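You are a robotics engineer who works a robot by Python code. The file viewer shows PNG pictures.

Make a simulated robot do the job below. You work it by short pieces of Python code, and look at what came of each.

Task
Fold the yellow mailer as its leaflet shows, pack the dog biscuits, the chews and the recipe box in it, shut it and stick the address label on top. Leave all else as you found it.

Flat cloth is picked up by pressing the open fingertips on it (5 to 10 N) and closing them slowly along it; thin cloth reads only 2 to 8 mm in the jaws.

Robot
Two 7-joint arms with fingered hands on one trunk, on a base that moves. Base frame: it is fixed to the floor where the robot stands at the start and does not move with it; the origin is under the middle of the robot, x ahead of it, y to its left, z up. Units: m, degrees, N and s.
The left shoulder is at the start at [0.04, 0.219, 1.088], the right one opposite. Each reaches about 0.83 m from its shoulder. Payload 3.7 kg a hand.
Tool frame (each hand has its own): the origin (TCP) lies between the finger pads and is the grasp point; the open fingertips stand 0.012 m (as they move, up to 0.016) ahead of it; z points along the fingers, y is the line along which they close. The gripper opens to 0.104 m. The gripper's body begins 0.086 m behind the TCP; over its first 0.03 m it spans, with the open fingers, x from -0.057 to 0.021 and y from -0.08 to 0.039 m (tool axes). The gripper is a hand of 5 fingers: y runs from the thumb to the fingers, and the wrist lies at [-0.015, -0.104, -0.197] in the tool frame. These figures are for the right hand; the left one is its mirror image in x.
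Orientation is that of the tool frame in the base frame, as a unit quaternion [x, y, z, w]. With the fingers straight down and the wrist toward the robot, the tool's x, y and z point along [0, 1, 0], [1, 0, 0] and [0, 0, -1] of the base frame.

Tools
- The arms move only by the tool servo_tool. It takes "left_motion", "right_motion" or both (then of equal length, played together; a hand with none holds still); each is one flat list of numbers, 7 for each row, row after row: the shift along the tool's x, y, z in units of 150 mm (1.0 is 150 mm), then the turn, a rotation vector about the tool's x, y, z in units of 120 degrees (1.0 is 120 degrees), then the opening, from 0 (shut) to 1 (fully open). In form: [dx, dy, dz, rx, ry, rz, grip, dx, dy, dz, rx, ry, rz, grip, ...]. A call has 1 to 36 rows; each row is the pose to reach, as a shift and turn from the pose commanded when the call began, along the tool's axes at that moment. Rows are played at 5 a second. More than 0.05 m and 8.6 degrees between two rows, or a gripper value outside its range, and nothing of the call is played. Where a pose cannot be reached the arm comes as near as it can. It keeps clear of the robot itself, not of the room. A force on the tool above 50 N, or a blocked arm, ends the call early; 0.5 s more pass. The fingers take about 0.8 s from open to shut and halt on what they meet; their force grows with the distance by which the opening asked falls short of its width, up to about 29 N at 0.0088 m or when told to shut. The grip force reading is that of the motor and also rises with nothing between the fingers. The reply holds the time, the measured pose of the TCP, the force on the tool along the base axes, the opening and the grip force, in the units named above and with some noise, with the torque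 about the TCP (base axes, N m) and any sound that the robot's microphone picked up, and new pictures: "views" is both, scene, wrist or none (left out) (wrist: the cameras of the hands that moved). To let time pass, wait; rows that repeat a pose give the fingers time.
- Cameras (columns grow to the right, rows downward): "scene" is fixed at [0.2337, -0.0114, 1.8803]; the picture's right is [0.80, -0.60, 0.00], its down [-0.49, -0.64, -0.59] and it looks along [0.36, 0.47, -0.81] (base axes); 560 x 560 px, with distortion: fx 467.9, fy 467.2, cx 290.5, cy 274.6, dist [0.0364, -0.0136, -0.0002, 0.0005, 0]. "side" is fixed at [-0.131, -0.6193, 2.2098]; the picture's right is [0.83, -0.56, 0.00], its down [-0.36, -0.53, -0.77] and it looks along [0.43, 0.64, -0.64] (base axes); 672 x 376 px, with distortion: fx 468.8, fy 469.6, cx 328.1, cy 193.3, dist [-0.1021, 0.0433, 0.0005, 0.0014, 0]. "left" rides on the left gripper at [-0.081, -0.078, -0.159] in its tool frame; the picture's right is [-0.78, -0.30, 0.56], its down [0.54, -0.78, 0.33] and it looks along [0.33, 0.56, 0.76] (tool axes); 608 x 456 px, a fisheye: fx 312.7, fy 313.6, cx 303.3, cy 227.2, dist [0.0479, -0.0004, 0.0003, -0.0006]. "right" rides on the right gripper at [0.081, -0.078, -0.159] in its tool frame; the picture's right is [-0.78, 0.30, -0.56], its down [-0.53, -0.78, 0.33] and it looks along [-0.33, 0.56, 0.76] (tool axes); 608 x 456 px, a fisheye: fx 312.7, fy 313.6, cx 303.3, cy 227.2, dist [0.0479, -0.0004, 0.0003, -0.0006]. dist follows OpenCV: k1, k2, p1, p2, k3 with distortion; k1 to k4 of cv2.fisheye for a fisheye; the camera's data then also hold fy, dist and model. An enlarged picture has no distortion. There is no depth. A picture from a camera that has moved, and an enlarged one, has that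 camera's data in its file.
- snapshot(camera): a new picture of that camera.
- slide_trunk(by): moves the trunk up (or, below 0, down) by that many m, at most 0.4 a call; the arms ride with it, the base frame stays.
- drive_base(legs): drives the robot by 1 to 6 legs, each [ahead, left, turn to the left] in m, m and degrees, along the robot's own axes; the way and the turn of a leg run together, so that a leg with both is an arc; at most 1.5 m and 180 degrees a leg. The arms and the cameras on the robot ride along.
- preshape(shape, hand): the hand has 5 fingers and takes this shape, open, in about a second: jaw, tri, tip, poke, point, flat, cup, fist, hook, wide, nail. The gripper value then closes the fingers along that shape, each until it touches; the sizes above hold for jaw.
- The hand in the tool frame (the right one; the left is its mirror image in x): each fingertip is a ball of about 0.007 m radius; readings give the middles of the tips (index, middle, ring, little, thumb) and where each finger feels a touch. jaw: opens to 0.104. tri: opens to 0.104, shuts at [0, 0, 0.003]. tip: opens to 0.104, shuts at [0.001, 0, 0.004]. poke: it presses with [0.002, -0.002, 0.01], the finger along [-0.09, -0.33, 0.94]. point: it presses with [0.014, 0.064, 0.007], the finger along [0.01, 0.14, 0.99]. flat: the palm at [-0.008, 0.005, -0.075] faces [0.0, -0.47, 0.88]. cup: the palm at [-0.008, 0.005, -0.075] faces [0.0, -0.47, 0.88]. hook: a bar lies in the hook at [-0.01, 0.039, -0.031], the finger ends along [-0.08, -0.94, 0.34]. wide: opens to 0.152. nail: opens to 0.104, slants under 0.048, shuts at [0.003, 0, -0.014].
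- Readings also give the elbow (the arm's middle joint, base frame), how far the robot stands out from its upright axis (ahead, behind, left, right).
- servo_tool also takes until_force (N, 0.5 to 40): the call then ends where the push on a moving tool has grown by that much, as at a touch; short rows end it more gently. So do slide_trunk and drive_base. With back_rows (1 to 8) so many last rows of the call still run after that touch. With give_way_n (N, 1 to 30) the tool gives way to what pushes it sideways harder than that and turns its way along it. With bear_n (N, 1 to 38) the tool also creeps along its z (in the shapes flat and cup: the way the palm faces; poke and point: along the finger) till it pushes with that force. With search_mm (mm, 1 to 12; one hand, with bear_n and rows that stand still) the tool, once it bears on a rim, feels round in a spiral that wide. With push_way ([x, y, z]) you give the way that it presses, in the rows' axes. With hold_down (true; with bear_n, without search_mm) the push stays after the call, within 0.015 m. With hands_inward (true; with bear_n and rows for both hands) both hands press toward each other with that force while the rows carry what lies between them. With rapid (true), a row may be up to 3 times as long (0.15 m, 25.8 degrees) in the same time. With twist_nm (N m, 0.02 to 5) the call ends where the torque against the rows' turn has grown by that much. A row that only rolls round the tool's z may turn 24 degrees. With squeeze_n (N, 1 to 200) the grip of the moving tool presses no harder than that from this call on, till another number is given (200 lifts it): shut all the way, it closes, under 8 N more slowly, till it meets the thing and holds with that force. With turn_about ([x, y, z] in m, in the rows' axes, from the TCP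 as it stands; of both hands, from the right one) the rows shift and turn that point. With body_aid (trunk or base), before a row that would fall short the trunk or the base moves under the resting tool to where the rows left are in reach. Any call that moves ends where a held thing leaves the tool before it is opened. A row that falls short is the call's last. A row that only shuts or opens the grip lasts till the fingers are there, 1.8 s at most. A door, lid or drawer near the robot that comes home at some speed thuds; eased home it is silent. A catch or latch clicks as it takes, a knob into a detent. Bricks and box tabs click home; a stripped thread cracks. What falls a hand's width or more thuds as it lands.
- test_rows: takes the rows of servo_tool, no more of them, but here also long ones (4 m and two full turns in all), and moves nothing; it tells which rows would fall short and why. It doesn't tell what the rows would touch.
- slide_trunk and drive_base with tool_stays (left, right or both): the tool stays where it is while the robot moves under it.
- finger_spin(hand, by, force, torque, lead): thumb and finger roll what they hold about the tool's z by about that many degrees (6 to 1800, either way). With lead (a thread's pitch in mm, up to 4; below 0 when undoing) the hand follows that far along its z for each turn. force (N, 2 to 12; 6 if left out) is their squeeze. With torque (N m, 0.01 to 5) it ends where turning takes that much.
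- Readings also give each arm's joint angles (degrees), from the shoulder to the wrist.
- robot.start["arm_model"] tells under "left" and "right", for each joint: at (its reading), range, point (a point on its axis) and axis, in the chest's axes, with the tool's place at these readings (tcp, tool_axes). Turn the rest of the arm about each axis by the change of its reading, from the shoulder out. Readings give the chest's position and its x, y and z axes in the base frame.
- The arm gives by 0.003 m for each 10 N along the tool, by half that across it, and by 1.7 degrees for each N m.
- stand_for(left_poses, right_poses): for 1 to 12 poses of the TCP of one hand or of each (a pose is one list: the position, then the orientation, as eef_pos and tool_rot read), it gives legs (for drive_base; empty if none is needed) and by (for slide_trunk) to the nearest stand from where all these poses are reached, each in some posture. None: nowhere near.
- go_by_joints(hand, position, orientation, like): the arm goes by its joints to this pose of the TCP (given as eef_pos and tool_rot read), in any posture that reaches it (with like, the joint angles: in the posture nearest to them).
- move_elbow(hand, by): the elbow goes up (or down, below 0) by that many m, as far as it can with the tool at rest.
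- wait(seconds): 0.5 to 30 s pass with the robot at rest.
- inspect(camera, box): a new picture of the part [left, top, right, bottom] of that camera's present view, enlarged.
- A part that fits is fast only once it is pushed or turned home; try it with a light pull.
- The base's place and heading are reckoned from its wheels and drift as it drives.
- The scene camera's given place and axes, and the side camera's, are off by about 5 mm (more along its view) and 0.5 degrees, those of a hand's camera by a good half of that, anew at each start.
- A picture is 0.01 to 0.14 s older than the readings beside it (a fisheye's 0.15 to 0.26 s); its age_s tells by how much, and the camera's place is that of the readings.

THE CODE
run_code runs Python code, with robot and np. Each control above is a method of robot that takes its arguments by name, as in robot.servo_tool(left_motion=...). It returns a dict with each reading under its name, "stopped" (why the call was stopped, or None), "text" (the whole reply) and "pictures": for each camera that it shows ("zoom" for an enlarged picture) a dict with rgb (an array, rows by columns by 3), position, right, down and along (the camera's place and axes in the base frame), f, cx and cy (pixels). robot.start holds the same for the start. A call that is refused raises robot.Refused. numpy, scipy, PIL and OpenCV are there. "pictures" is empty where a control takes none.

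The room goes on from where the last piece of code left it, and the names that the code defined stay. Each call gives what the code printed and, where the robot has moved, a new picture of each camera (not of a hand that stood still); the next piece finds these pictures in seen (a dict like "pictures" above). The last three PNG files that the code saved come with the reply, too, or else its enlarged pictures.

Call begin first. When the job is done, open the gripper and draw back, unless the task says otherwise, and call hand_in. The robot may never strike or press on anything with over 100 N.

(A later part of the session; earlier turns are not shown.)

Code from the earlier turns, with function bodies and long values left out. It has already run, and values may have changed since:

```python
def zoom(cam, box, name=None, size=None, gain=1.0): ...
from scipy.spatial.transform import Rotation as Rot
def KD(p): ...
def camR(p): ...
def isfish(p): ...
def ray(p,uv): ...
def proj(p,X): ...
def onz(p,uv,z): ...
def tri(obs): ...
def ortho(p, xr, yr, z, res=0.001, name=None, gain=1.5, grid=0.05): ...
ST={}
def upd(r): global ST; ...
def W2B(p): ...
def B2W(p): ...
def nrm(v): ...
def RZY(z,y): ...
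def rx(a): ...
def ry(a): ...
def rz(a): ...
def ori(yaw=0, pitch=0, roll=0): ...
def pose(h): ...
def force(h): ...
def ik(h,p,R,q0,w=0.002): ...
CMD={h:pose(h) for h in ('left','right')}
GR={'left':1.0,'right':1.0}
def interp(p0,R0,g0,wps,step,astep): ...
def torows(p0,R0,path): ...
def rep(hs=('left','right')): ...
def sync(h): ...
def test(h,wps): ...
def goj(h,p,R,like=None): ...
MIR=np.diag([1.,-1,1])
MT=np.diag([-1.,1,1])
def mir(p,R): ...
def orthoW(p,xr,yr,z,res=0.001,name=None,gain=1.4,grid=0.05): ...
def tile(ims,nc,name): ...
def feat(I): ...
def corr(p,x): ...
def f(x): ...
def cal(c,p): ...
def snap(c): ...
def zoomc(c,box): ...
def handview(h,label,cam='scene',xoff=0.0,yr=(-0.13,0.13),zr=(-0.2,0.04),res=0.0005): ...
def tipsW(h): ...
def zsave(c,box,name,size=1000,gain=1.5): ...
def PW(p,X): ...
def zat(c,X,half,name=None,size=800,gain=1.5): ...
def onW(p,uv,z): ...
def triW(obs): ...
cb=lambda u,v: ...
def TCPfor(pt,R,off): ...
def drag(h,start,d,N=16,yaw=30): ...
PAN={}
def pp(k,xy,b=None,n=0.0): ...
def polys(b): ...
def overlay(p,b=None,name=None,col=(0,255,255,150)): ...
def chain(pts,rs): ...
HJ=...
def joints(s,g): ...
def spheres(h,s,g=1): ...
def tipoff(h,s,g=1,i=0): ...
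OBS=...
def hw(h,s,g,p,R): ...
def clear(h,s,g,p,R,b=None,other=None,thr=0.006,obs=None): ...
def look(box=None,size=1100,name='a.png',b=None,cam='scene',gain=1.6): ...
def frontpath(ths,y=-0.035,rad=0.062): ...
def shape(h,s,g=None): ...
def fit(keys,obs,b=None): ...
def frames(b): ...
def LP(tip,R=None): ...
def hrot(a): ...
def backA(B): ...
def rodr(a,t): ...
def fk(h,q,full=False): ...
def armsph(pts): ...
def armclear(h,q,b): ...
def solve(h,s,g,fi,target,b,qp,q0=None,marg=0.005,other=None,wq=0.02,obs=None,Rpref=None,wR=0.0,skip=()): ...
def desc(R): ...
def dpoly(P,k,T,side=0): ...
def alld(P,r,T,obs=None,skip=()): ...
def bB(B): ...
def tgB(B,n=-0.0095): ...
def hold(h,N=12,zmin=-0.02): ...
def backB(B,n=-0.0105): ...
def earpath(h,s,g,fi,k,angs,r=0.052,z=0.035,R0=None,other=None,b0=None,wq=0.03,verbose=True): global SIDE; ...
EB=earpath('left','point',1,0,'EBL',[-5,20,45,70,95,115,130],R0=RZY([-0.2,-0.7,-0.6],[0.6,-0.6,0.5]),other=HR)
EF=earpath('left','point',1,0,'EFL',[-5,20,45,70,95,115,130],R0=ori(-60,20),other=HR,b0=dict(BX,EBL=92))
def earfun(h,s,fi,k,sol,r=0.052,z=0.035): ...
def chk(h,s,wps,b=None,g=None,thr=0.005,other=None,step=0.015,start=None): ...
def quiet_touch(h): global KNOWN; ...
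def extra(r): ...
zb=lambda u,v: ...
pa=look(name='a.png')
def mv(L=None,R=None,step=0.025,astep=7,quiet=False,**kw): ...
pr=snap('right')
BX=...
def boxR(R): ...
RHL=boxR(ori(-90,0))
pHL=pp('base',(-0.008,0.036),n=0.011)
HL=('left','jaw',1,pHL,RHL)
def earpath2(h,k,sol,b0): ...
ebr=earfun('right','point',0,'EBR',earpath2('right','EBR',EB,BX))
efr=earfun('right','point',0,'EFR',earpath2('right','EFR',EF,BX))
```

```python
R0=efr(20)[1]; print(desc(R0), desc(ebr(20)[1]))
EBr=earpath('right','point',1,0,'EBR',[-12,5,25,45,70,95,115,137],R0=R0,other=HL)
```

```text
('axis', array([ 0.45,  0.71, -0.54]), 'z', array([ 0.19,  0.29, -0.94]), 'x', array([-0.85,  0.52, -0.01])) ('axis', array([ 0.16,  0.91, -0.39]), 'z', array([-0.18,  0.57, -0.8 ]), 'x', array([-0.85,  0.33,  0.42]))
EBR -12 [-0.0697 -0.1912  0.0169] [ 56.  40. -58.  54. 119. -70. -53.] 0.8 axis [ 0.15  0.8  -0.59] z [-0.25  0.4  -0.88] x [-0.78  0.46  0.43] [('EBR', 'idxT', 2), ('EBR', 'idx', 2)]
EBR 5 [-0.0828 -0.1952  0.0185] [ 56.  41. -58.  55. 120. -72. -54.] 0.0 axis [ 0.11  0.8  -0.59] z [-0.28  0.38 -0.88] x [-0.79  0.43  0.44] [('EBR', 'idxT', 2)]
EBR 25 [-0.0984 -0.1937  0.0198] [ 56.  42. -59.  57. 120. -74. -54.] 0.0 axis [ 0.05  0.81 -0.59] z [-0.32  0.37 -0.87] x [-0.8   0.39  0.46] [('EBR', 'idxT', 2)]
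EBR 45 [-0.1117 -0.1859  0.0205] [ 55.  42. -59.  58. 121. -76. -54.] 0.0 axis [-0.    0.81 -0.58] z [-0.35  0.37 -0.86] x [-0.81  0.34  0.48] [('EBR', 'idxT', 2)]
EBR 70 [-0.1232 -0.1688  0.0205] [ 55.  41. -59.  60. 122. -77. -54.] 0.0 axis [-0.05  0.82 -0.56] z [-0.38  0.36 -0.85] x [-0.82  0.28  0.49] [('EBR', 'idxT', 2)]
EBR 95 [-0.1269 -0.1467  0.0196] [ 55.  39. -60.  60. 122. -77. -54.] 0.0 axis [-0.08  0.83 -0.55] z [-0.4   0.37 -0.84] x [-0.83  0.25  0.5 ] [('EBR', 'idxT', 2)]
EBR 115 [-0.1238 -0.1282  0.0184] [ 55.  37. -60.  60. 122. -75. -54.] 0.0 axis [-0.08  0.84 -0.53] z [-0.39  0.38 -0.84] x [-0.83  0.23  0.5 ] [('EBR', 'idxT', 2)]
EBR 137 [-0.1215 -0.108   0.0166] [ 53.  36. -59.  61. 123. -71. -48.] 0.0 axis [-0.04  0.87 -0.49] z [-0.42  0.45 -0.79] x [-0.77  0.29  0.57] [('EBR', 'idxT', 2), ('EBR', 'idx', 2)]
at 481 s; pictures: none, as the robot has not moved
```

```python
ebr=earfun('right','point',0,'EBR',EBr)
pHL,RHL=HL[3],HL[4]
sync('left');sync('right')
wR=[((-0.24,-0.20,0.14),None),((-0.16,-0.25,0.14),ebr(-12)[1])]
chk('right','jaw',wR); test('right',wR)
wL=[((-0.20,0.2,0.15),ori(-80,5)),((pHL[0]-0.005,pHL[1],0.14),RHL),((pHL[0],pHL[1],0.03),RHL)]
chk('left','jaw',wL); test('left',wL)
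```

```text
chk []
  >> every row is in reach
  >> right fingertips at the last pose, as now bent (base frame): [[0.506, 0.266, 0.993], [0.52, 0.26, 0.986], [0.536, 0.253, 0.982], [0.553, 0.244, 0.987], [0.487, 0.22, 0.982]]
chk []
  >> every row is in reach
  >> left fingertips at the last pose, as now bent (base frame): [[0.483, 0.505, 0.878], [0.5, 0.506, 0.877], [0.517, 0.506, 0.881], [0.532, 0.511, 0.899], [0.483, 0.624, 0.88]]
at 481 s; pictures: scene, side
```

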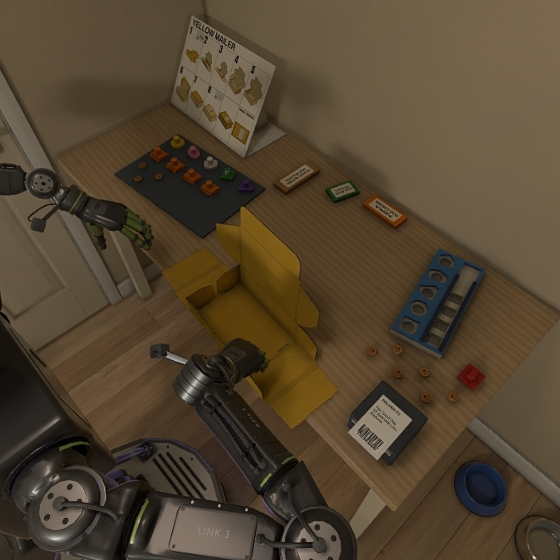

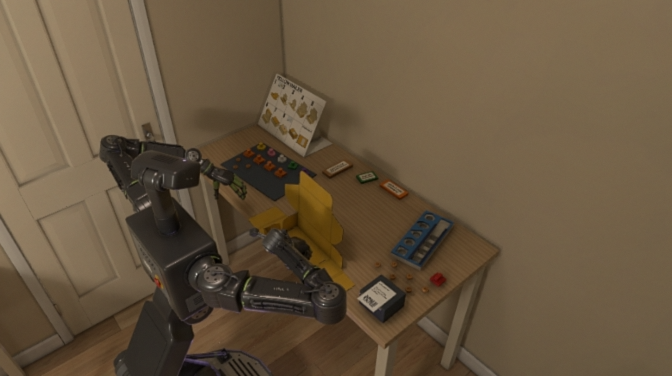

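```python
mv(R=wR)
shape('right','point')
mv(L=wL)
hold('left',18,zmin=0.003)
print(tipsW('left')); look()
```

```text
R p [-0.1611 -0.2513  0.1395] F [-0.2  0.9  0.4] w 0.0332 gf 0.1 q [ 82  70 -90  86 142 -63 -48]
  L p [-0.1378  0.0723  0.0287] F [ 0.5 -0.5  0.4] w 0.1015 gf 0.1 q [ 52  24 -50  84  80 -80 -50]
  >> left_touch: [-, [0.0081, 0.062, 0.0115], -, -, -]
  >> stopped in row 7 (left hand): the force on the tool changed by as much as was asked; the commanded pose now lies on the row's line, as far along as the tool got
  >> left_touch: [-, [0.0084, 0.0613, 0.0126], -, -, [0.0, -0.0602, 0.0081]]
  L p [-0.1378  0.0716  0.0125] F [-2.2  4.6 17.5] w 0.1019 gf 0.0 q [ 50  23 -50  82  80 -78 -53]
[[-0.1466  0.013   0.0107]
 [-0.1302  0.0122  0.0097]
 [-0.1128  0.0112  0.0154]
 [-0.099   0.0141  0.0324]
 [-0.1341  0.1309  0.0088]]
at 494 s; pictures: scene, right, left, side, a.png
```

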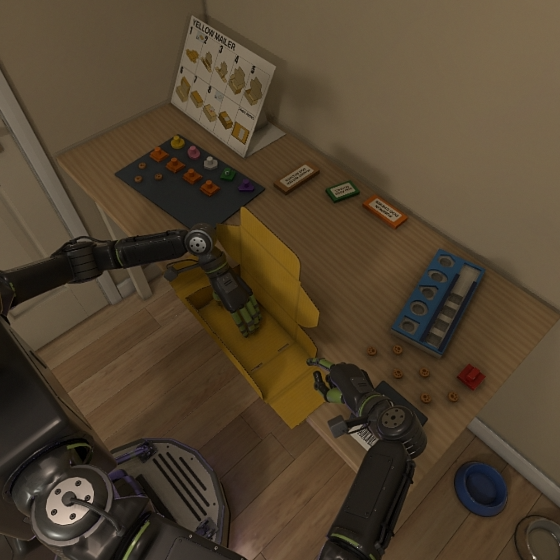

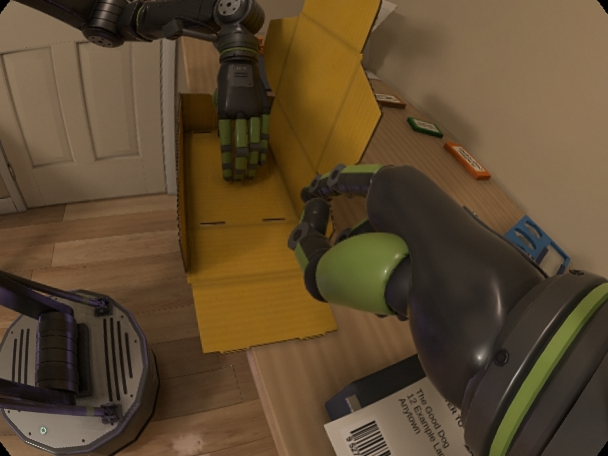

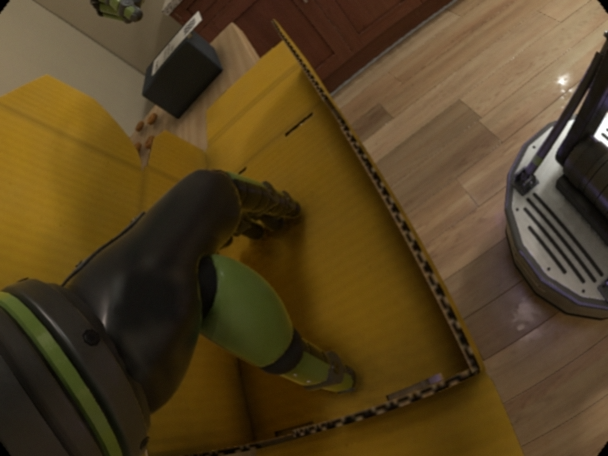

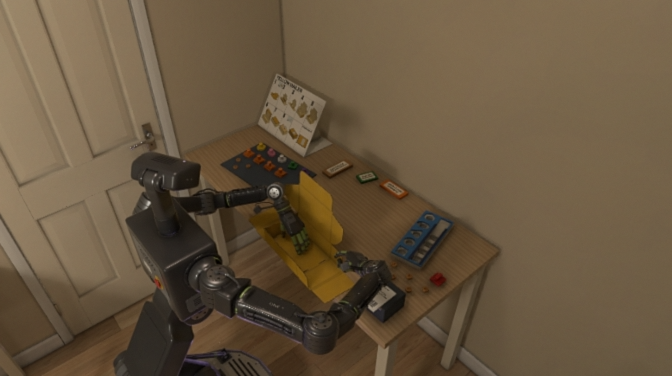

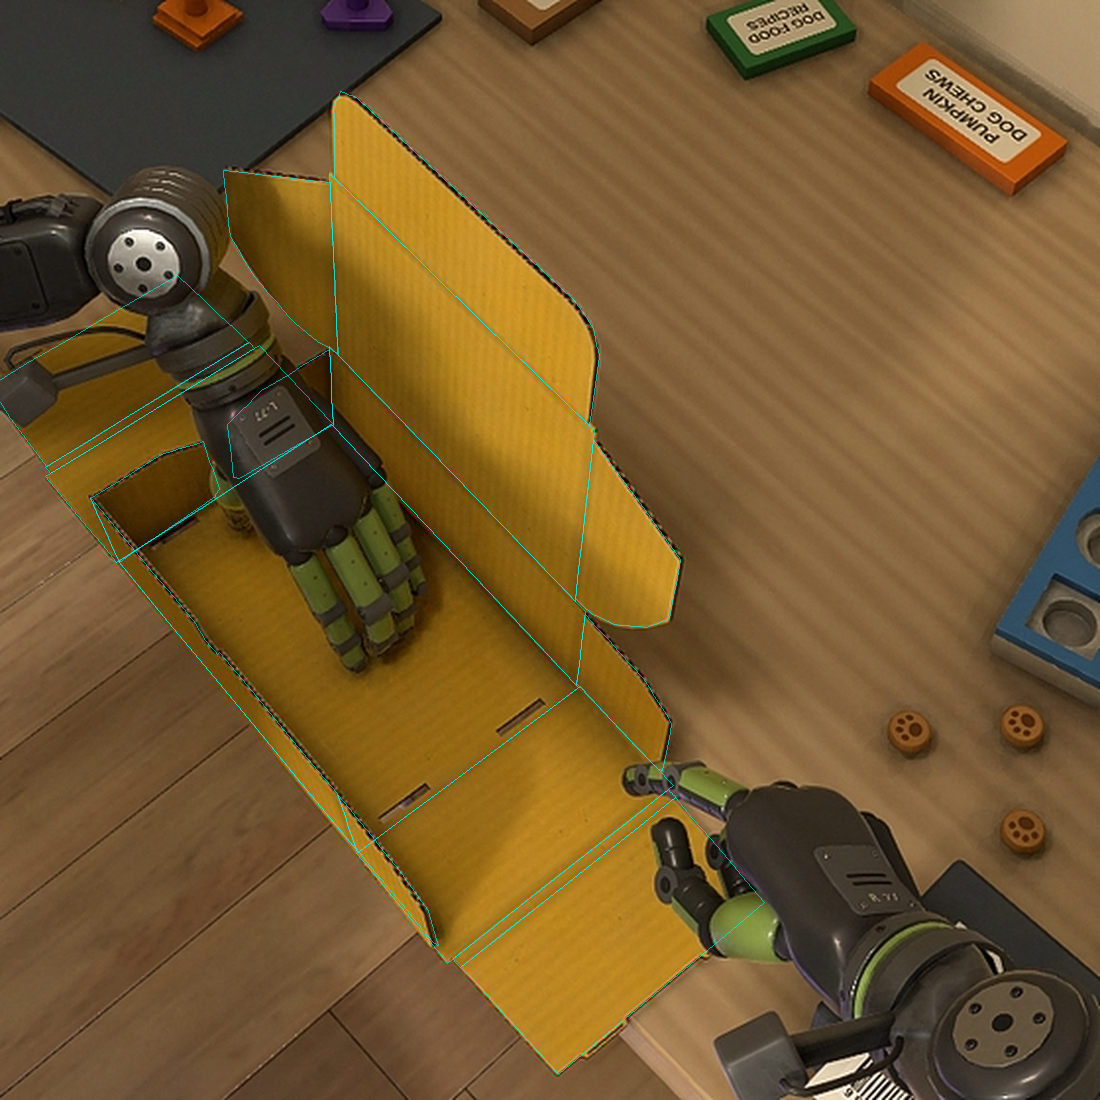

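```python
P0,R0=ebr(-12)
w=[(P0+[0.0,-0.045,0.09],R0),(P0+[0.004,-0.035,0.03],R0),(P0+[0.002,0,0],R0)]
chk('right','point',w,other=HL); test('right',w)
q=ST['right_joint angles']
for p,R in w:
    q,e,_=ik('right',p,R,q); print(q.round(),e,armclear('right',q,BX))
```

```text
chk []
  >> every row is in reach
  >> right fingertips at the last pose, as now bent (base frame): [[0.605, 0.368, 0.884], [0.607, 0.278, 0.91], [0.62, 0.268, 0.909], [0.631, 0.262, 0.907], [0.594, 0.332, 0.903]]
[ 80.  50. -89.  57. 143. -69. -55.] 7.68718925438412e-06 ('disp', 7, 137)
[ 73.  45. -89.  51. 145. -67. -61.] 1.9709052445194608e-06 ('disp', 7, 77)
[ 70.  43. -89.  53. 144. -61. -61.] 7.563473343881933e-07 ('disp', 7, 47)
at 494 s; pictures: scene, side
```

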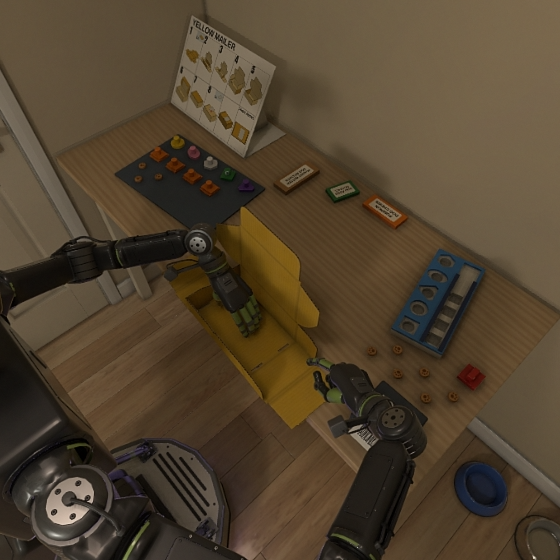

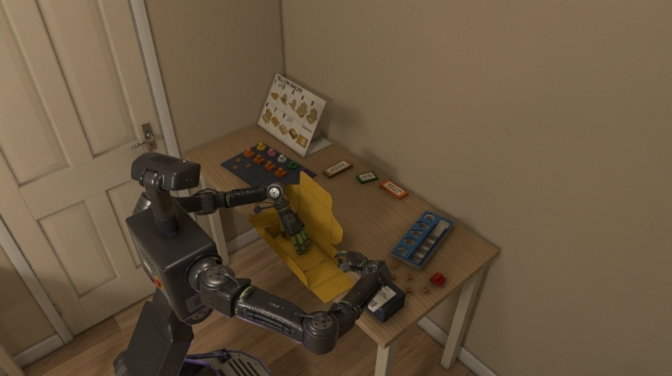

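```python
mv(R=w,step=0.018)
print(tipsW('right')[0])
mv(R=[ebr(a) for a in (0,15,30,45,60,75,90)],step=0.008)
b=dict(BX,EBR=90); look(b=b)
```

```text
>> left_touch: [-, [0.008, 0.0614, 0.0114], -, -, [-0.002, -0.0609, 0.008]]
  R p [-0.0685 -0.1905  0.0158] F [-0.6  0.1  0.4] w 0.0000 gf 0.2 q [ 68  43 -84  54 141 -62 -60]
[-0.0433 -0.1345  0.0345]
  >> left_touch: [-, [0.0082, 0.0623, 0.0109], -, -, [-0.003, -0.0619, 0.008]]
  >> right_touch: [[0.0193, 0.0682, 0.0053], -, -, -, -]
  R p [-0.1276 -0.1525  0.0193] F [ 0.1 -1.4  0.7] w 0.0960 gf 0.2 q [ 67  43 -85  61 141 -69 -61]
at 501 s; pictures: scene, right, left, side, a.png
```

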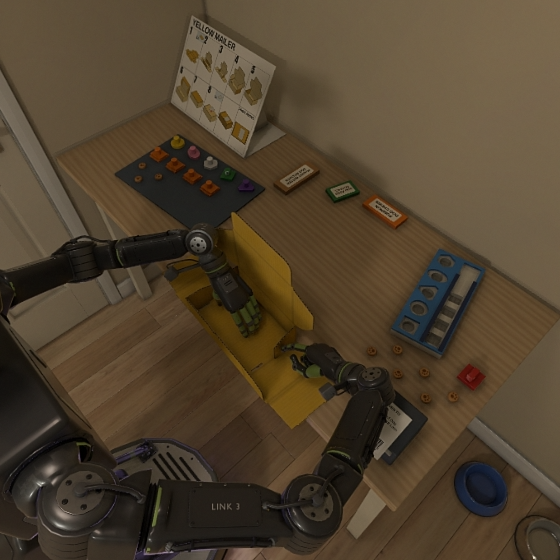

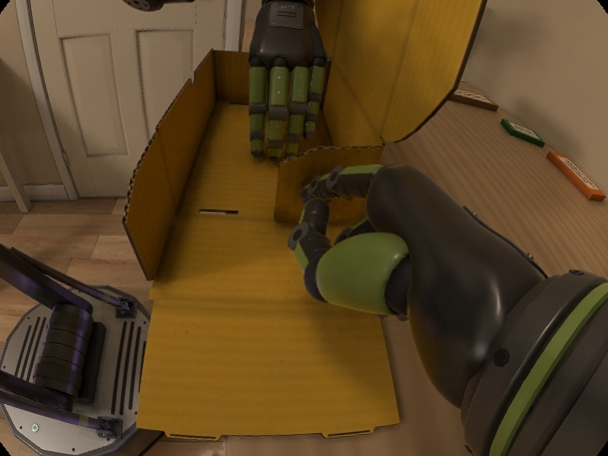

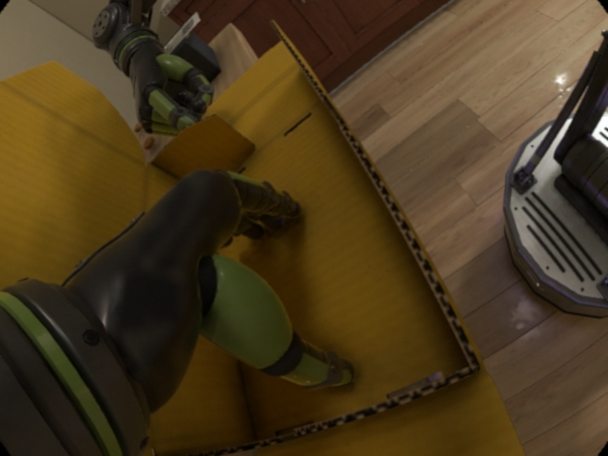

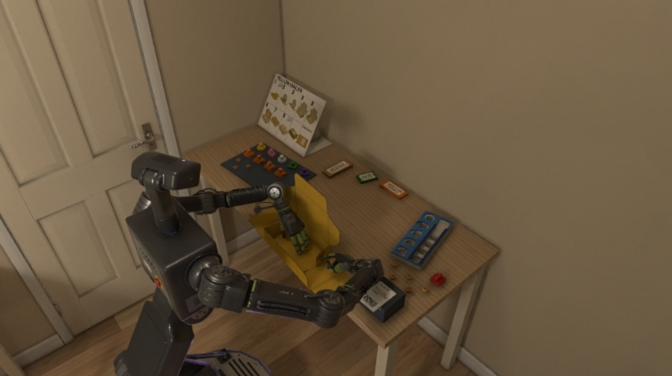

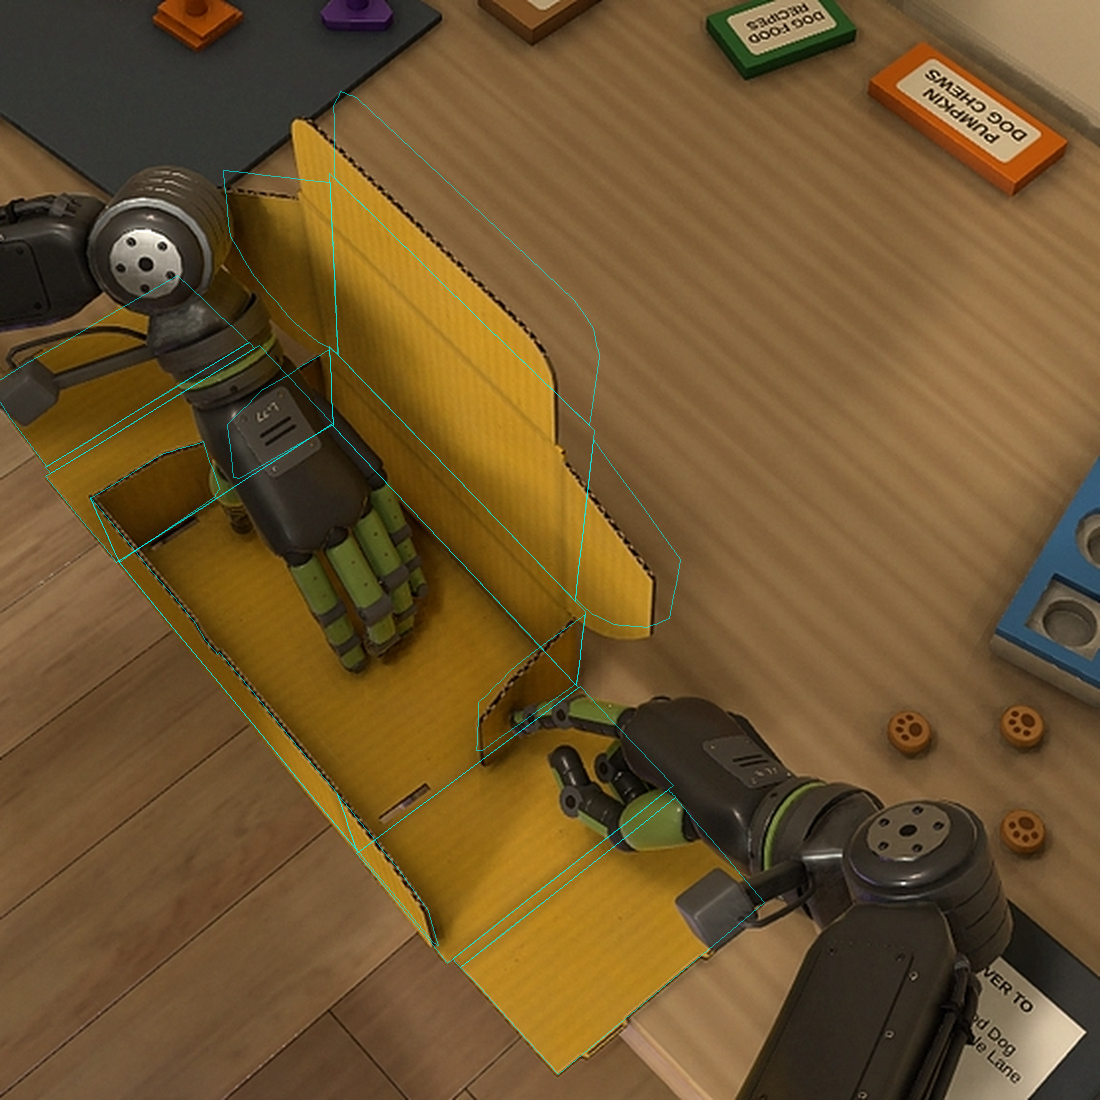

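```python
mv(R=[ebr(a) for a in (100,112,124,137)],step=0.006)
look(b=dict(BX,EBR=137),name='b.png',size=800)
mv(R=[ebr(a) for a in (124,110,95,80,68)],step=0.008)
BX['EBR']=90; look()
```

```text
>> left_touch: [-, [0.0077, 0.0623, 0.0112], -, -, [-0.0032, -0.0613, 0.0079]]
  >> right_touch: [[0.0105, 0.0689, -0.0032], -, -, -, -]
  R p [-0.1229 -0.1087  0.0154] F [ 0.7 -1.4  0.8] w 0.0003 gf 0.0 q [ 64  40 -83  61 143 -64 -56]
  >> left_touch: [-, [0.008, 0.0623, 0.0111], -, -, [-0.0043, -0.0631, 0.0075]]
  R p [-0.1238 -0.1721  0.0181] F [-1.3 -0.2  0.5] w 0.0003 gf 0.1 q [ 66  44 -82  60 138 -70 -61]
at 508 s; pictures: scene, right, side, b.png, a.png
```

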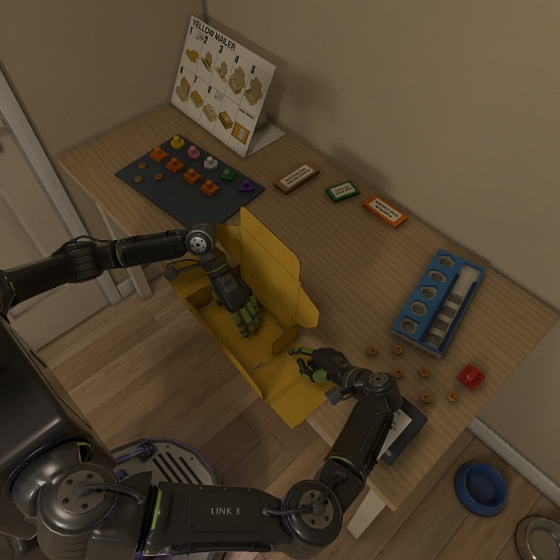

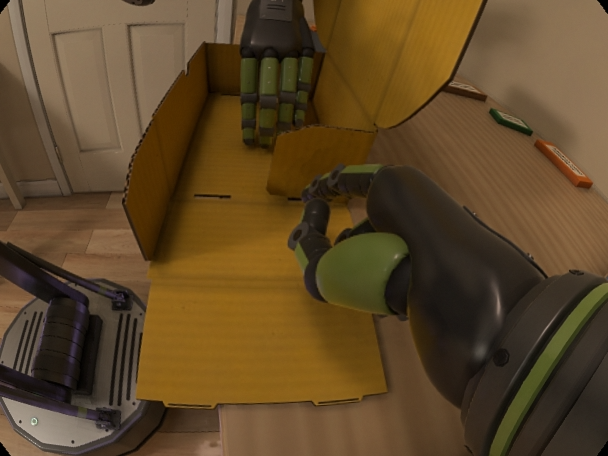

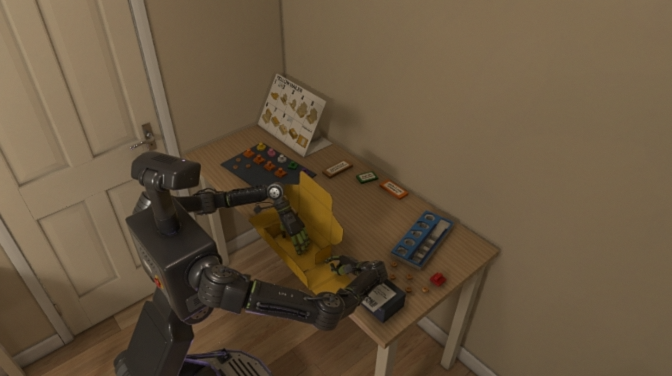

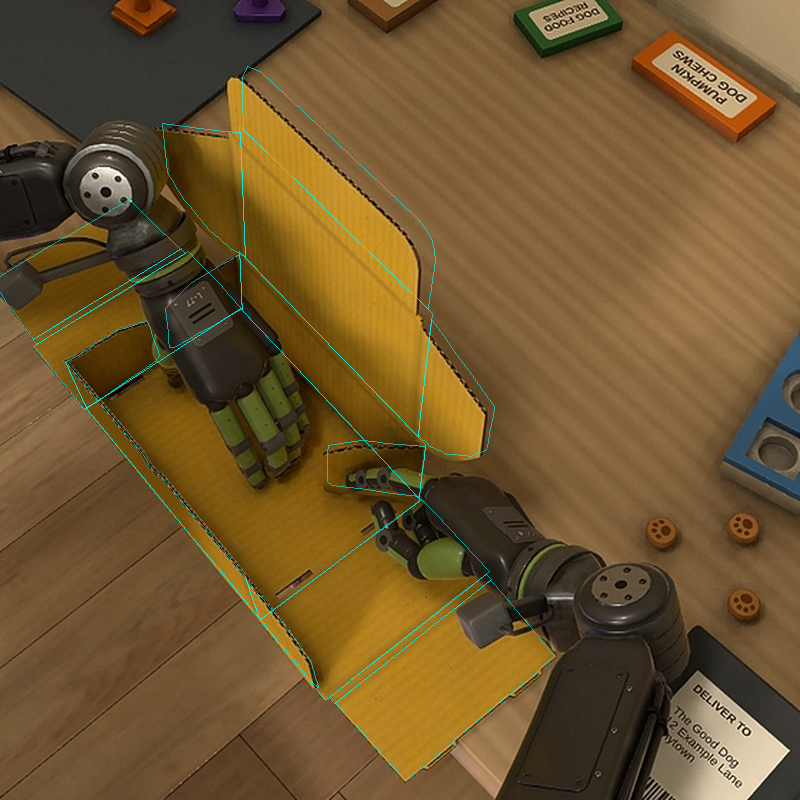

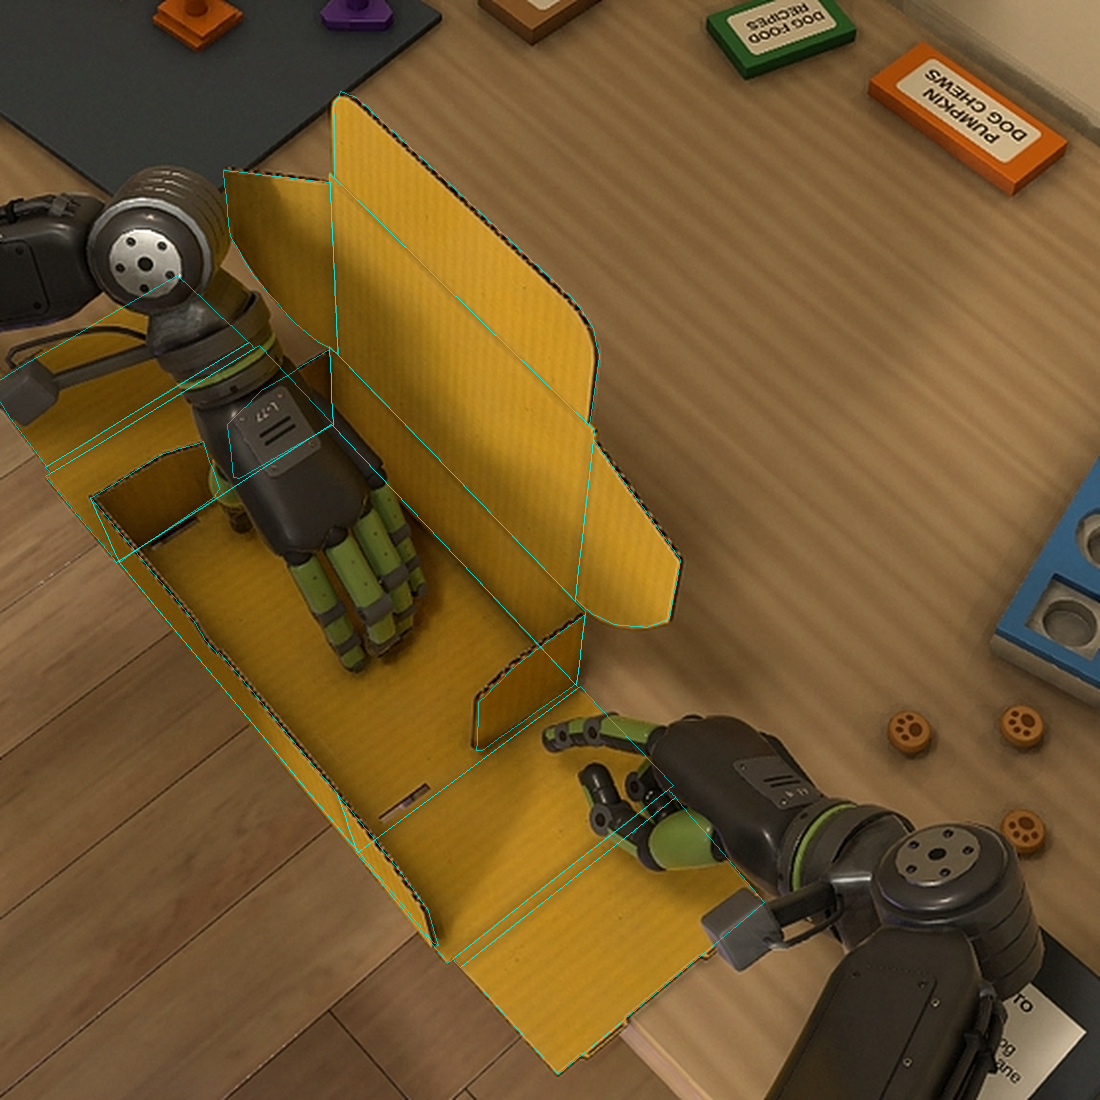

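```python
BX['EBR']=92.5
P0,R0=efr(-12); P1,R1=ebr(68)
w=[(P1+[0,-0.015,0.02],R1),(P1+[-0.03,-0.04,0.09],R1),(P0+[0.0,-0.02,0.09],R0),(P0+[-0.004,0,0.03],R0),(P0,R0)]
chk('right','point',w,other=HL); test('right',w)
q=ST['right_joint angles']
for p,R in w+[efr(a) for a in (20,60,100,134)]:
    q,e,_=ik('right',p,R,q); print(q.round(),e,armclear('right',q,BX))
```

```text
chk []
  >> every row is in reach
  >> right fingertips at the last pose, as now bent (base frame): [[0.405, 0.357, 0.883], [0.391, 0.27, 0.913], [0.403, 0.259, 0.918], [0.413, 0.253, 0.921], [0.386, 0.323, 0.898]]
[ 68.  46. -82.  61. 138. -72. -59.] 3.1768576202200773e-07 ('disp', 7, 64)
[ 73.  57. -81.  75. 139. -74. -51.] 2.81043911852413e-06 ('disp', 7, 134)
[ 67.  91. -87. 128. 119. -25. -49.] 9.827210779523124e-06 ('disp', 7, 207)
[ 61.  85. -93. 126. 113. -15. -51.] 2.0863463425938535e-06 ('disp', 7, 171)
[ 55.  82. -92. 122. 120. -13. -60.] 5.603690170918978e-06 ('disp', 7, 152)
[ 55.  79. -89. 118. 123. -14. -64.] 2.565608402412492e-06 ('disp', 7, 132)
[ 53.  73. -85. 112. 128. -14. -68.] 2.8770602588892613e-06 ('disp', 7, 103)
[ 51.  67. -81. 108. 130. -15. -71.] 1.7413072196350375e-06 ('disp', 7, 79)
[ 49.  63. -81. 108. 131. -14. -72.] 4.193656842922507e-07 ('disp', 7, 75)
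at 510 s; pictures: scene, side
```

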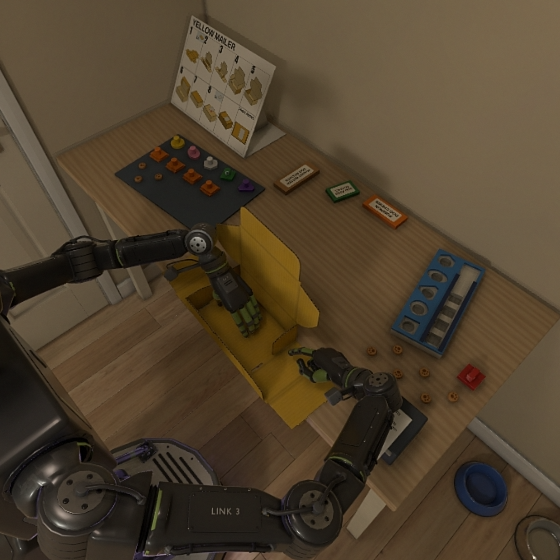

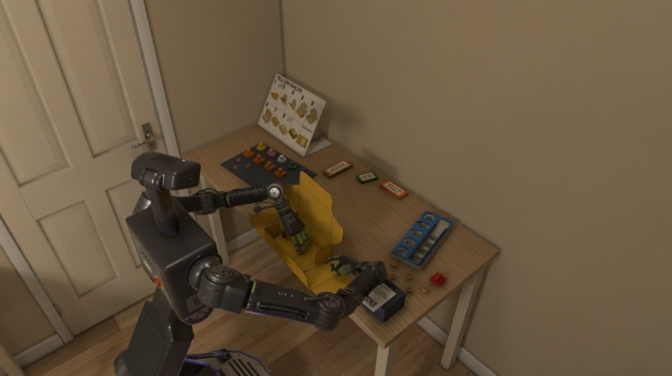

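```python
mv(R=w,step=0.018)
mv(R=[efr(a) for a in (0,15,30,45,60,75,90,100,112,124,132)],step=0.007)
look(b=dict(BX,EFR=132),name='b.png',size=800)
mv(R=[efr(a) for a in (124,110,95,80,68)],step=0.008)
BX['EFR']=90; look()
```

```text
>> left_touch: [-, [0.0078, 0.0618, 0.0122], -, -, [-0.0035, -0.062, 0.0079]]
  R p [-0.2614 -0.1786  0.0133] F [ 0.3  0.2 -0.3] w 0.0003 gf 0.0 q [ 51  82 -87 122 115 -13 -56]
  >> left_touch: [-, [0.008, 0.0625, 0.0112], -, -, [-0.0043, -0.0616, 0.0073]]
  >> right_touch: [[0.0183, 0.0694, 0.0047], -, -, -, -]
  R p [-0.1862 -0.1078  0.0103] F [ 0.4 -1.3  0.5] w 0.0003 gf 0.1 q [ 50  64 -81 108 130 -15 -70]
  >> left_touch: [-, [0.0082, 0.0619, 0.011], -, -, [-0.0034, -0.0627, 0.0082]]
  R p [-0.1937 -0.1618  0.0133] F [-0.3 -0.7  0.1] w 0.0003 gf 0.1 q [ 51  72 -81 111 126 -15 -67]
at 525 s; pictures: scene, right, side, b.png, a.png
```

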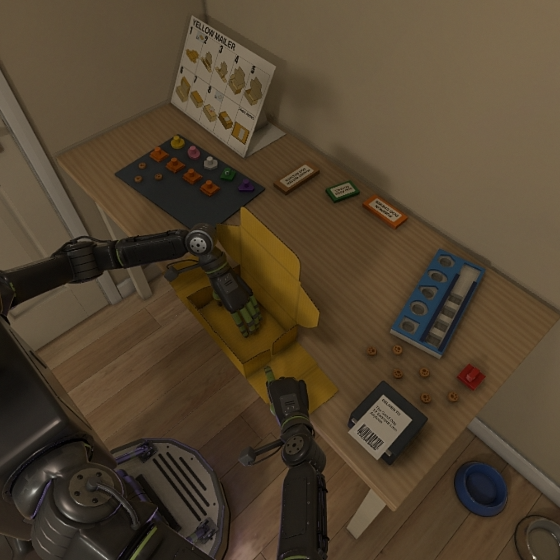

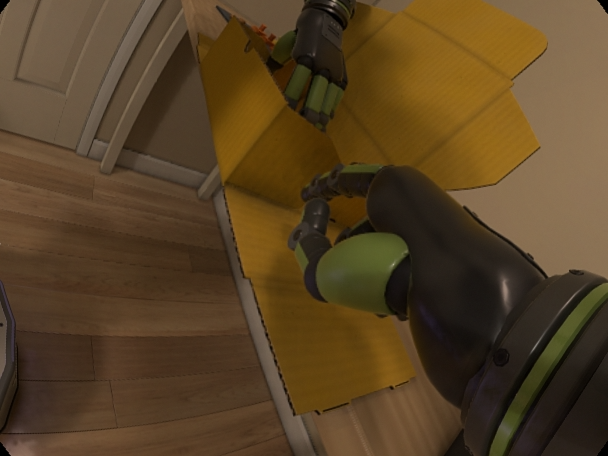

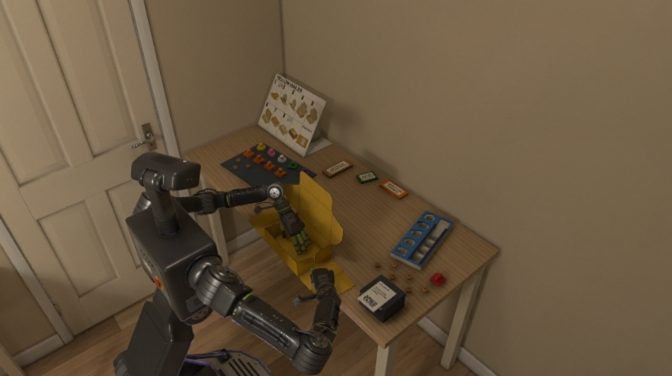

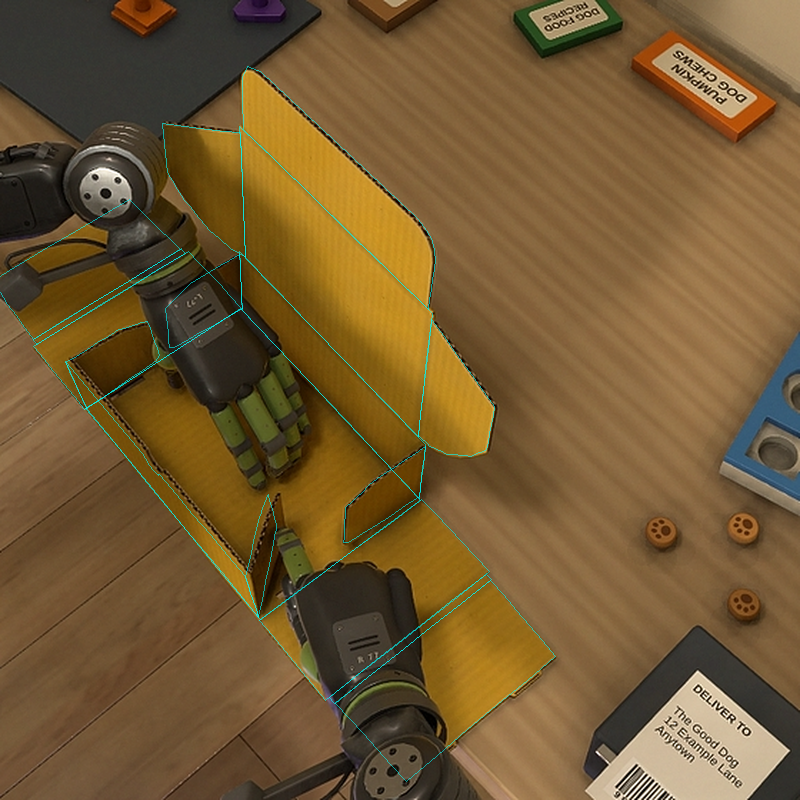

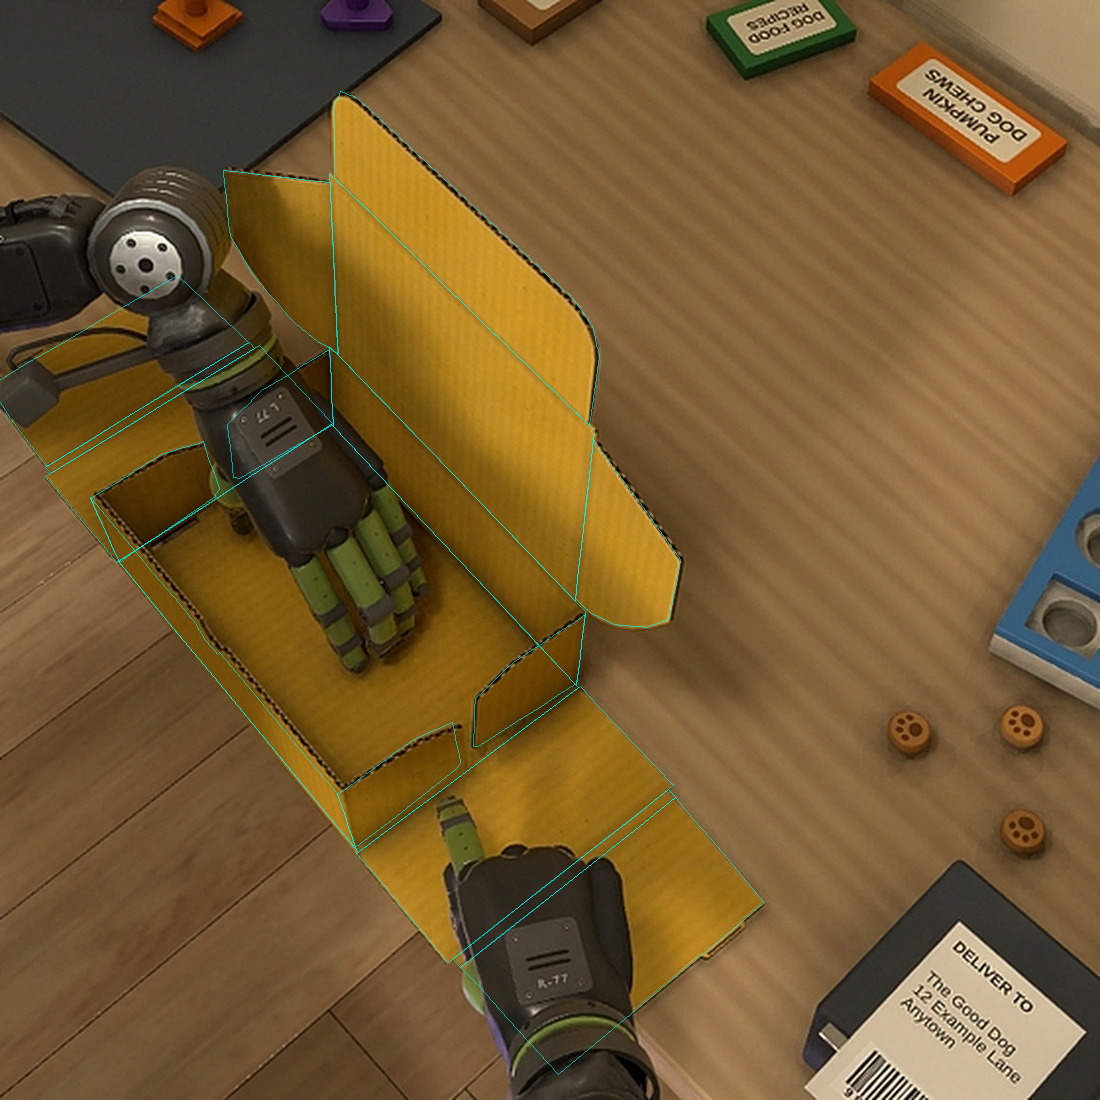

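```python
BX['EFR']=87; BX['F']=88
def bW(x,y,z=0,b=None): return pp('base',(x,y),b,z)
for g in (0.4,0.6,0.8,1.0):
    print(g,joints('jaw',g)[[0,1,4]].round().tolist())
print(joints('point',1).round().tolist())
print(joints('wide',1).round().tolist(), [k for k in HJ])
for g,yc in ((0.6,0.05),(0.6,0.055),(0.6,0.06),(0.7,0.05),(0.5,0.06)):
    p=bW(-0.008,yc,0.011); 
    print(g,yc,clear('left','jaw',g,p,RHL,dict(BX,OR=90,SR=45,IR=45),thr=0.025))
```

```text
0.4 [[[7.0, 41.0, -36.0], [6.0, 36.0, -11.0], [6.0, 28.0, 4.0]], [[-10.0, 52.0, -35.0], [-10.0, 42.0, -8.0], [-10.0, 27.0, 4.0]], [[2.0, -41.0, -53.0], [1.0, -38.0, -18.0], [0.0, -29.0, 3.0]]]
0.6 [[[7.0, 42.0, -36.0], [6.0, 42.0, -11.0], [6.0, 38.0, 4.0]], [[-10.0, 56.0, -37.0], [-10.0, 50.0, -9.0], [-10.0, 38.0, 4.0]], [[2.0, -41.0, -53.0], [1.0, -44.0, -19.0], [0.0, -39.0, 3.0]]]
0.8 [[[7.0, 44.0, -37.0], [6.0, 47.0, -12.0], [6.0, 47.0, 3.0]], [[-10.0, 59.0, -39.0], [-11.0, 57.0, -11.0], [-11.0, 48.0, 4.0]], [[2.0, -42.0, -52.0], [1.0, -49.0, -19.0], [0.0, -49.0, 2.0]]]
1.0 [[[7.0, 45.0, -37.0], [6.0, 53.0, -12.0], [6.0, 57.0, 3.0]], [[-10.0, 63.0, -41.0], [-11.0, 65.0, -12.0], [-11.0, 59.0, 4.0]], [[2.0, -42.0, -52.0], [1.0, -55.0, -20.0], [0.0, -59.0, 2.0]]]
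[[[12.0, 56.0, -44.0], [13.0, 63.0, -19.0], [14.0, 65.0, 0.0]], [[-10.0, 33.0, -31.0], [-9.0, 3.0, -31.0], [-9.0, -4.0, -47.0]], [[-27.0, 26.0, -35.0], [-26.0, -1.0, -38.0], [-25.0, -7.0, -55.0]], [[-42.0, 18.0, -42.0], [-39.0, -4.0, -45.0], [-37.0, -9.0, -61.0]], [[20.0, -8.0, -55.0], [19.0, 14.0, -35.0], [18.0, 33.0, -27.0]]]
[[[7.0, 66.0, -52.0], [6.0, 76.0, -29.0], [6.0, 84.0, -13.0]], [[-10.0, 74.0, -55.0], [-10.0, 84.0, -28.0], [-10.0, 84.0, -11.0]], [[-28.0, 70.0, -56.0], [-28.0, 80.0, -32.0], [-28.0, 84.0, -15.0]], [[-45.0, 52.0, -62.0], [-45.0, 66.0, -46.0], [-46.0, 76.0, -33.0]], [[4.0, -46.0, -55.0], [5.0, -68.0, -26.0], [6.0, -82.0, -8.0]]] [('jaw', 1), ('jaw', 0.4), ('jaw', 0), ('poke', 1), ('point', 1), ('nail', 0.45), ('nail', 0), ('flat', 1), ('wide', 1)]
0.6 0.05 [('base', 'midT', -1), ('base', 'idxT', -1), ('base', 'thbT', 0), ('table', 'midT', 2), ('base', 'ringT', 4), ('DL', 'wrist', 6), ('base', 'mid', 11), ('EFL', 'thb', 11), ('base', 'idx', 13), ('EFL', 'thbT', 13), ('base', 'ring', 15), ('base', 'litT', 17), ('EBL', 'thb', 18), ('EBL', 'thbT', 19), ('base', 'thb', 20), ('OL', 'thbT', 21)]
0.6 0.055 [('base', 'midT', -1), ('base', 'idxT', -1), ('base', 'thbT', 0), ('table', 'midT', 2), ('base', 'ringT', 4), ('DL', 'wrist', 5), ('EFL', 'thb', 6), ('EFL', 'thbT', 8), ('base', 'mid', 11), ('base', 'idx', 13), ('EBL', 'thb', 14), ('base', 'ring', 15), ('EBL', 'thbT', 15), ('OL', 'thbT', 16), ('base', 'litT', 17), ('base', 'thb', 20)]
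0.6 0.06 [('base', 'midT', -1), ('base', 'idxT', -1), ('base', 'thbT', 0), ('EFL', 'thb', 1), ('table', 'midT', 2), ('EFL', 'thbT', 3), ('base', 'ringT', 4), ('DL', 'wrist', 4), ('EBL', 'thb', 10), ('base', 'mid', 11), ('EBL', 'thbT', 11), ('OL', 'thbT', 12), ('base', 'idx', 13), ('base', 'ring', 15), ('base', 'litT', 17), ('base', 'thb', 20), ('OL', 'thb', 23)]
0.7 0.05 [('base', 'midT', -1), ('base', 'idxT', -1), ('base', 'thbT', 0), ('table', 'midT', 2), ('base', 'ringT', 3), ('DL', 'wrist', 6), ('EFL', 'thb', 9), ('EFL', 'thbT', 10), ('base', 'mid', 12), ('base', 'idx', 13), ('base', 'ring', 16), ('EBL', 'thb', 16), ('OL', 'thbT', 16), ('EBL', 'thbT', 17), ('base', 'litT', 18), ('base', 'thb', 20)]
0.5 0.06 [('base', 'midT', -1), ('base', 'idxT', -1), ('base', 'thbT', 0), ('EFL', 'thb', 1), ('table', 'midT', 2), ('base', 'ringT', 4), ('DL', 'wrist', 4), ('EFL', 'thbT', 6), ('base', 'mid', 11), ('EBL', 'thb', 11), ('base', 'idx', 13), ('EBL', 'thbT', 13), ('base', 'ring', 14), ('base', 'litT', 16), ('OL', 'thbT', 16), ('base', 'thb', 19), ('OL', 'thb', 24)]
at 525 s; pictures: none, as the robot has not moved
```

```python
mv(R=[(CMD['right'][0]+[-0.01,-0.02,0.03],None),((-0.27,-0.22,0.07),None)])
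shape('right','jaw',0.45)
p=CMD['left'][0].copy(); p[2]=0.024
mv(L=[(p,RHL)],step=0.008)
pH=bW(-0.006,0.05,0.022)
mv(L=[(p,None,0.7,3),(pH,RHL,0.7)],step=0.008)
hold('left',18,zmin=0.003)
HL=('left','jaw',0.7,pose('left')[0],RHL)
gS=0.45
def sstate(t,k='R',b0=None):
    # t: 0..90 outer wall angle, then beyond = extra roll
    b=dict(b0 or BX); O=min(t,90); e=min(1,max(t,0)/34)
    b['O'+k]=O; S=14*e+max(0,t-90)*0.7; I=12*e+max(0,t-90)*0.3
    b['S'+k]=S; b['I'+k]=I; return b
def thumbpose(t,pitch,yaw=0,roll=0,x=-0.054,yf=0.252,n=-0.0095):
    b=sstate(t); R=rx(-roll)@ori(yaw,pitch); tg=pp('IR',(x,-yf),b,n=n)
    return TCPfor(tg,R,tipoff('right','jaw',gS,4)),R
q=[60,80,-80,120,120,-20,-60]
for t,pi,ya,ro in [(0,64,10,0),(15,62,10,5),(34,60,10,10),(50,58,10,15),(70,55,10,20),(90,52,10,25),(110,50,10,25),(130,48,10,25),(150,45,10,25),(165,45,10,25)]:
    P,R=thumbpose(t,pi,ya,ro); q,e,e2=ik('right',P,R,q)
    print(t,P,q.round(),round(e*1000,1),clear('right','jaw',gS,P,R,sstate(t),other=HL,thr=0.006),armclear('right',q,sstate(t)))
```

```text
>> left_touch: [-, [0.0078, 0.0622, 0.0111], -, -, [-0.0052, -0.0623, 0.0086]]
  R p [-0.2697 -0.2207  0.0707] F [0.7 0.4 0. ] w 0.0003 gf 0.2 q [ 43  94 -75 125 152 -20 -90]
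  >> left_touch: [-, [0.0076, 0.0624, 0.0108], -, -, [-0.0045, -0.0618, 0.0078]]
  >> left_touch: [-, [0.0085, 0.0617, 0.0105], -, -, [-0.0053, -0.0625, 0.0079]]
  >> left_touch: [-, [0.011, 0.0619, 0.0116], -, -, -]
  L p [-0.1384  0.0705  0.0157] F [-0.6  1.6  5.6] w 0.1019 gf 0.0 q [ 51  22 -51  82  79 -80 -51]
  >> left_touch: [-, [0.0106, 0.0475, 0.0118], -, -, -]
  L p [-0.1353  0.0863  0.0161] F [ 0.3 -1.3  3.6] w 0.0771 gf 0.1 q [ 51  24 -50  82  80 -81 -52]
  >> left_touch: [-, [0.0109, 0.0407, 0.011], -, -, -]
  >> stopped in row 2 (left hand): the force on the tool changed by as much as was asked; the commanded pose now lies on the row's line, as far along as the tool got
  >> left_touch: [[-0.011, 0.0452, 0.0109], [0.0103, 0.0415, 0.0107], -, -, -]
  L p [-0.1367  0.0845  0.0131] F [-2.   3.8 18.9] w 0.0737 gf 0.2 q [ 51  24 -50  81  80 -80 -54]
0 [-0.1903 -0.2097  0.0221] [ 21.  63. -82. 112.  94.  69. -47.] 0.0 [('IR', 'thbT', -1), ('IR', 'thb', -1)] ('IR', 7, 147)
15 [-0.1891 -0.2029  0.0672] [ 24.  68. -81. 123. 103.  65. -60.] 0.0 [('IR', 'thbT', 0), ('IR', 'thb', 0)] ('IR', 7, 147)
34 [-0.1864 -0.1722  0.1168] [ 30.  68. -79. 134. 118.  64. -80.] 0.0 [('IR', 'thbT', 1), ('IR', 'thb', 1)] ('IR', 7, 149)
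50 [-0.1838 -0.1419  0.1404] [ 36.  63. -79. 140. 131.  67. -98.] 0.0 [('IR', 'thbT', 1), ('IR', 'thb', 2)] ('IR', 7, 149)
70 [-0.1798 -0.097   0.1573] [  44.   50.  -82.  141.  143.   78. -114.] 2.1 [('IR', 'thbT', 1), ('IR', 'thb', 3)] ('IR', 7, 148)
90 [-0.1757 -0.0486  0.1583] [  48.   37.  -82.  138.  150.   88. -127.] 0.0 [('IR', 'thbT', 1), ('IR', 'thb', 4)] ('IR', 7, 152)
110 [-0.1737 -0.0314  0.1496] [  48.   32.  -82.  135.  151.   91. -128.] 0.0 [('IR', 'thbT', 1)] ('IR', 7, 155)
130 [-0.172  -0.0179  0.1356] [  48.   28.  -83.  132.  151.   92. -128.] 0.0 [('IR', 'thbT', 1)] ('OR', 5, 152)
150 [-0.1703 -0.0098  0.1174] [  47.   26.  -83.  129.  153.   93. -128.] 0.0 [('IR', 'thbT', 1)] ('OR', 5, 142)
165 [-0.1701 -0.0076  0.1033] [  46.   26.  -84.  127.  151.   92. -126.] 0.0 [('IR', 'thbT', 1), ('F', 'thb', 5)] ('OR', 5, 137)
at 538 s; pictures: scene, right, left, side
```

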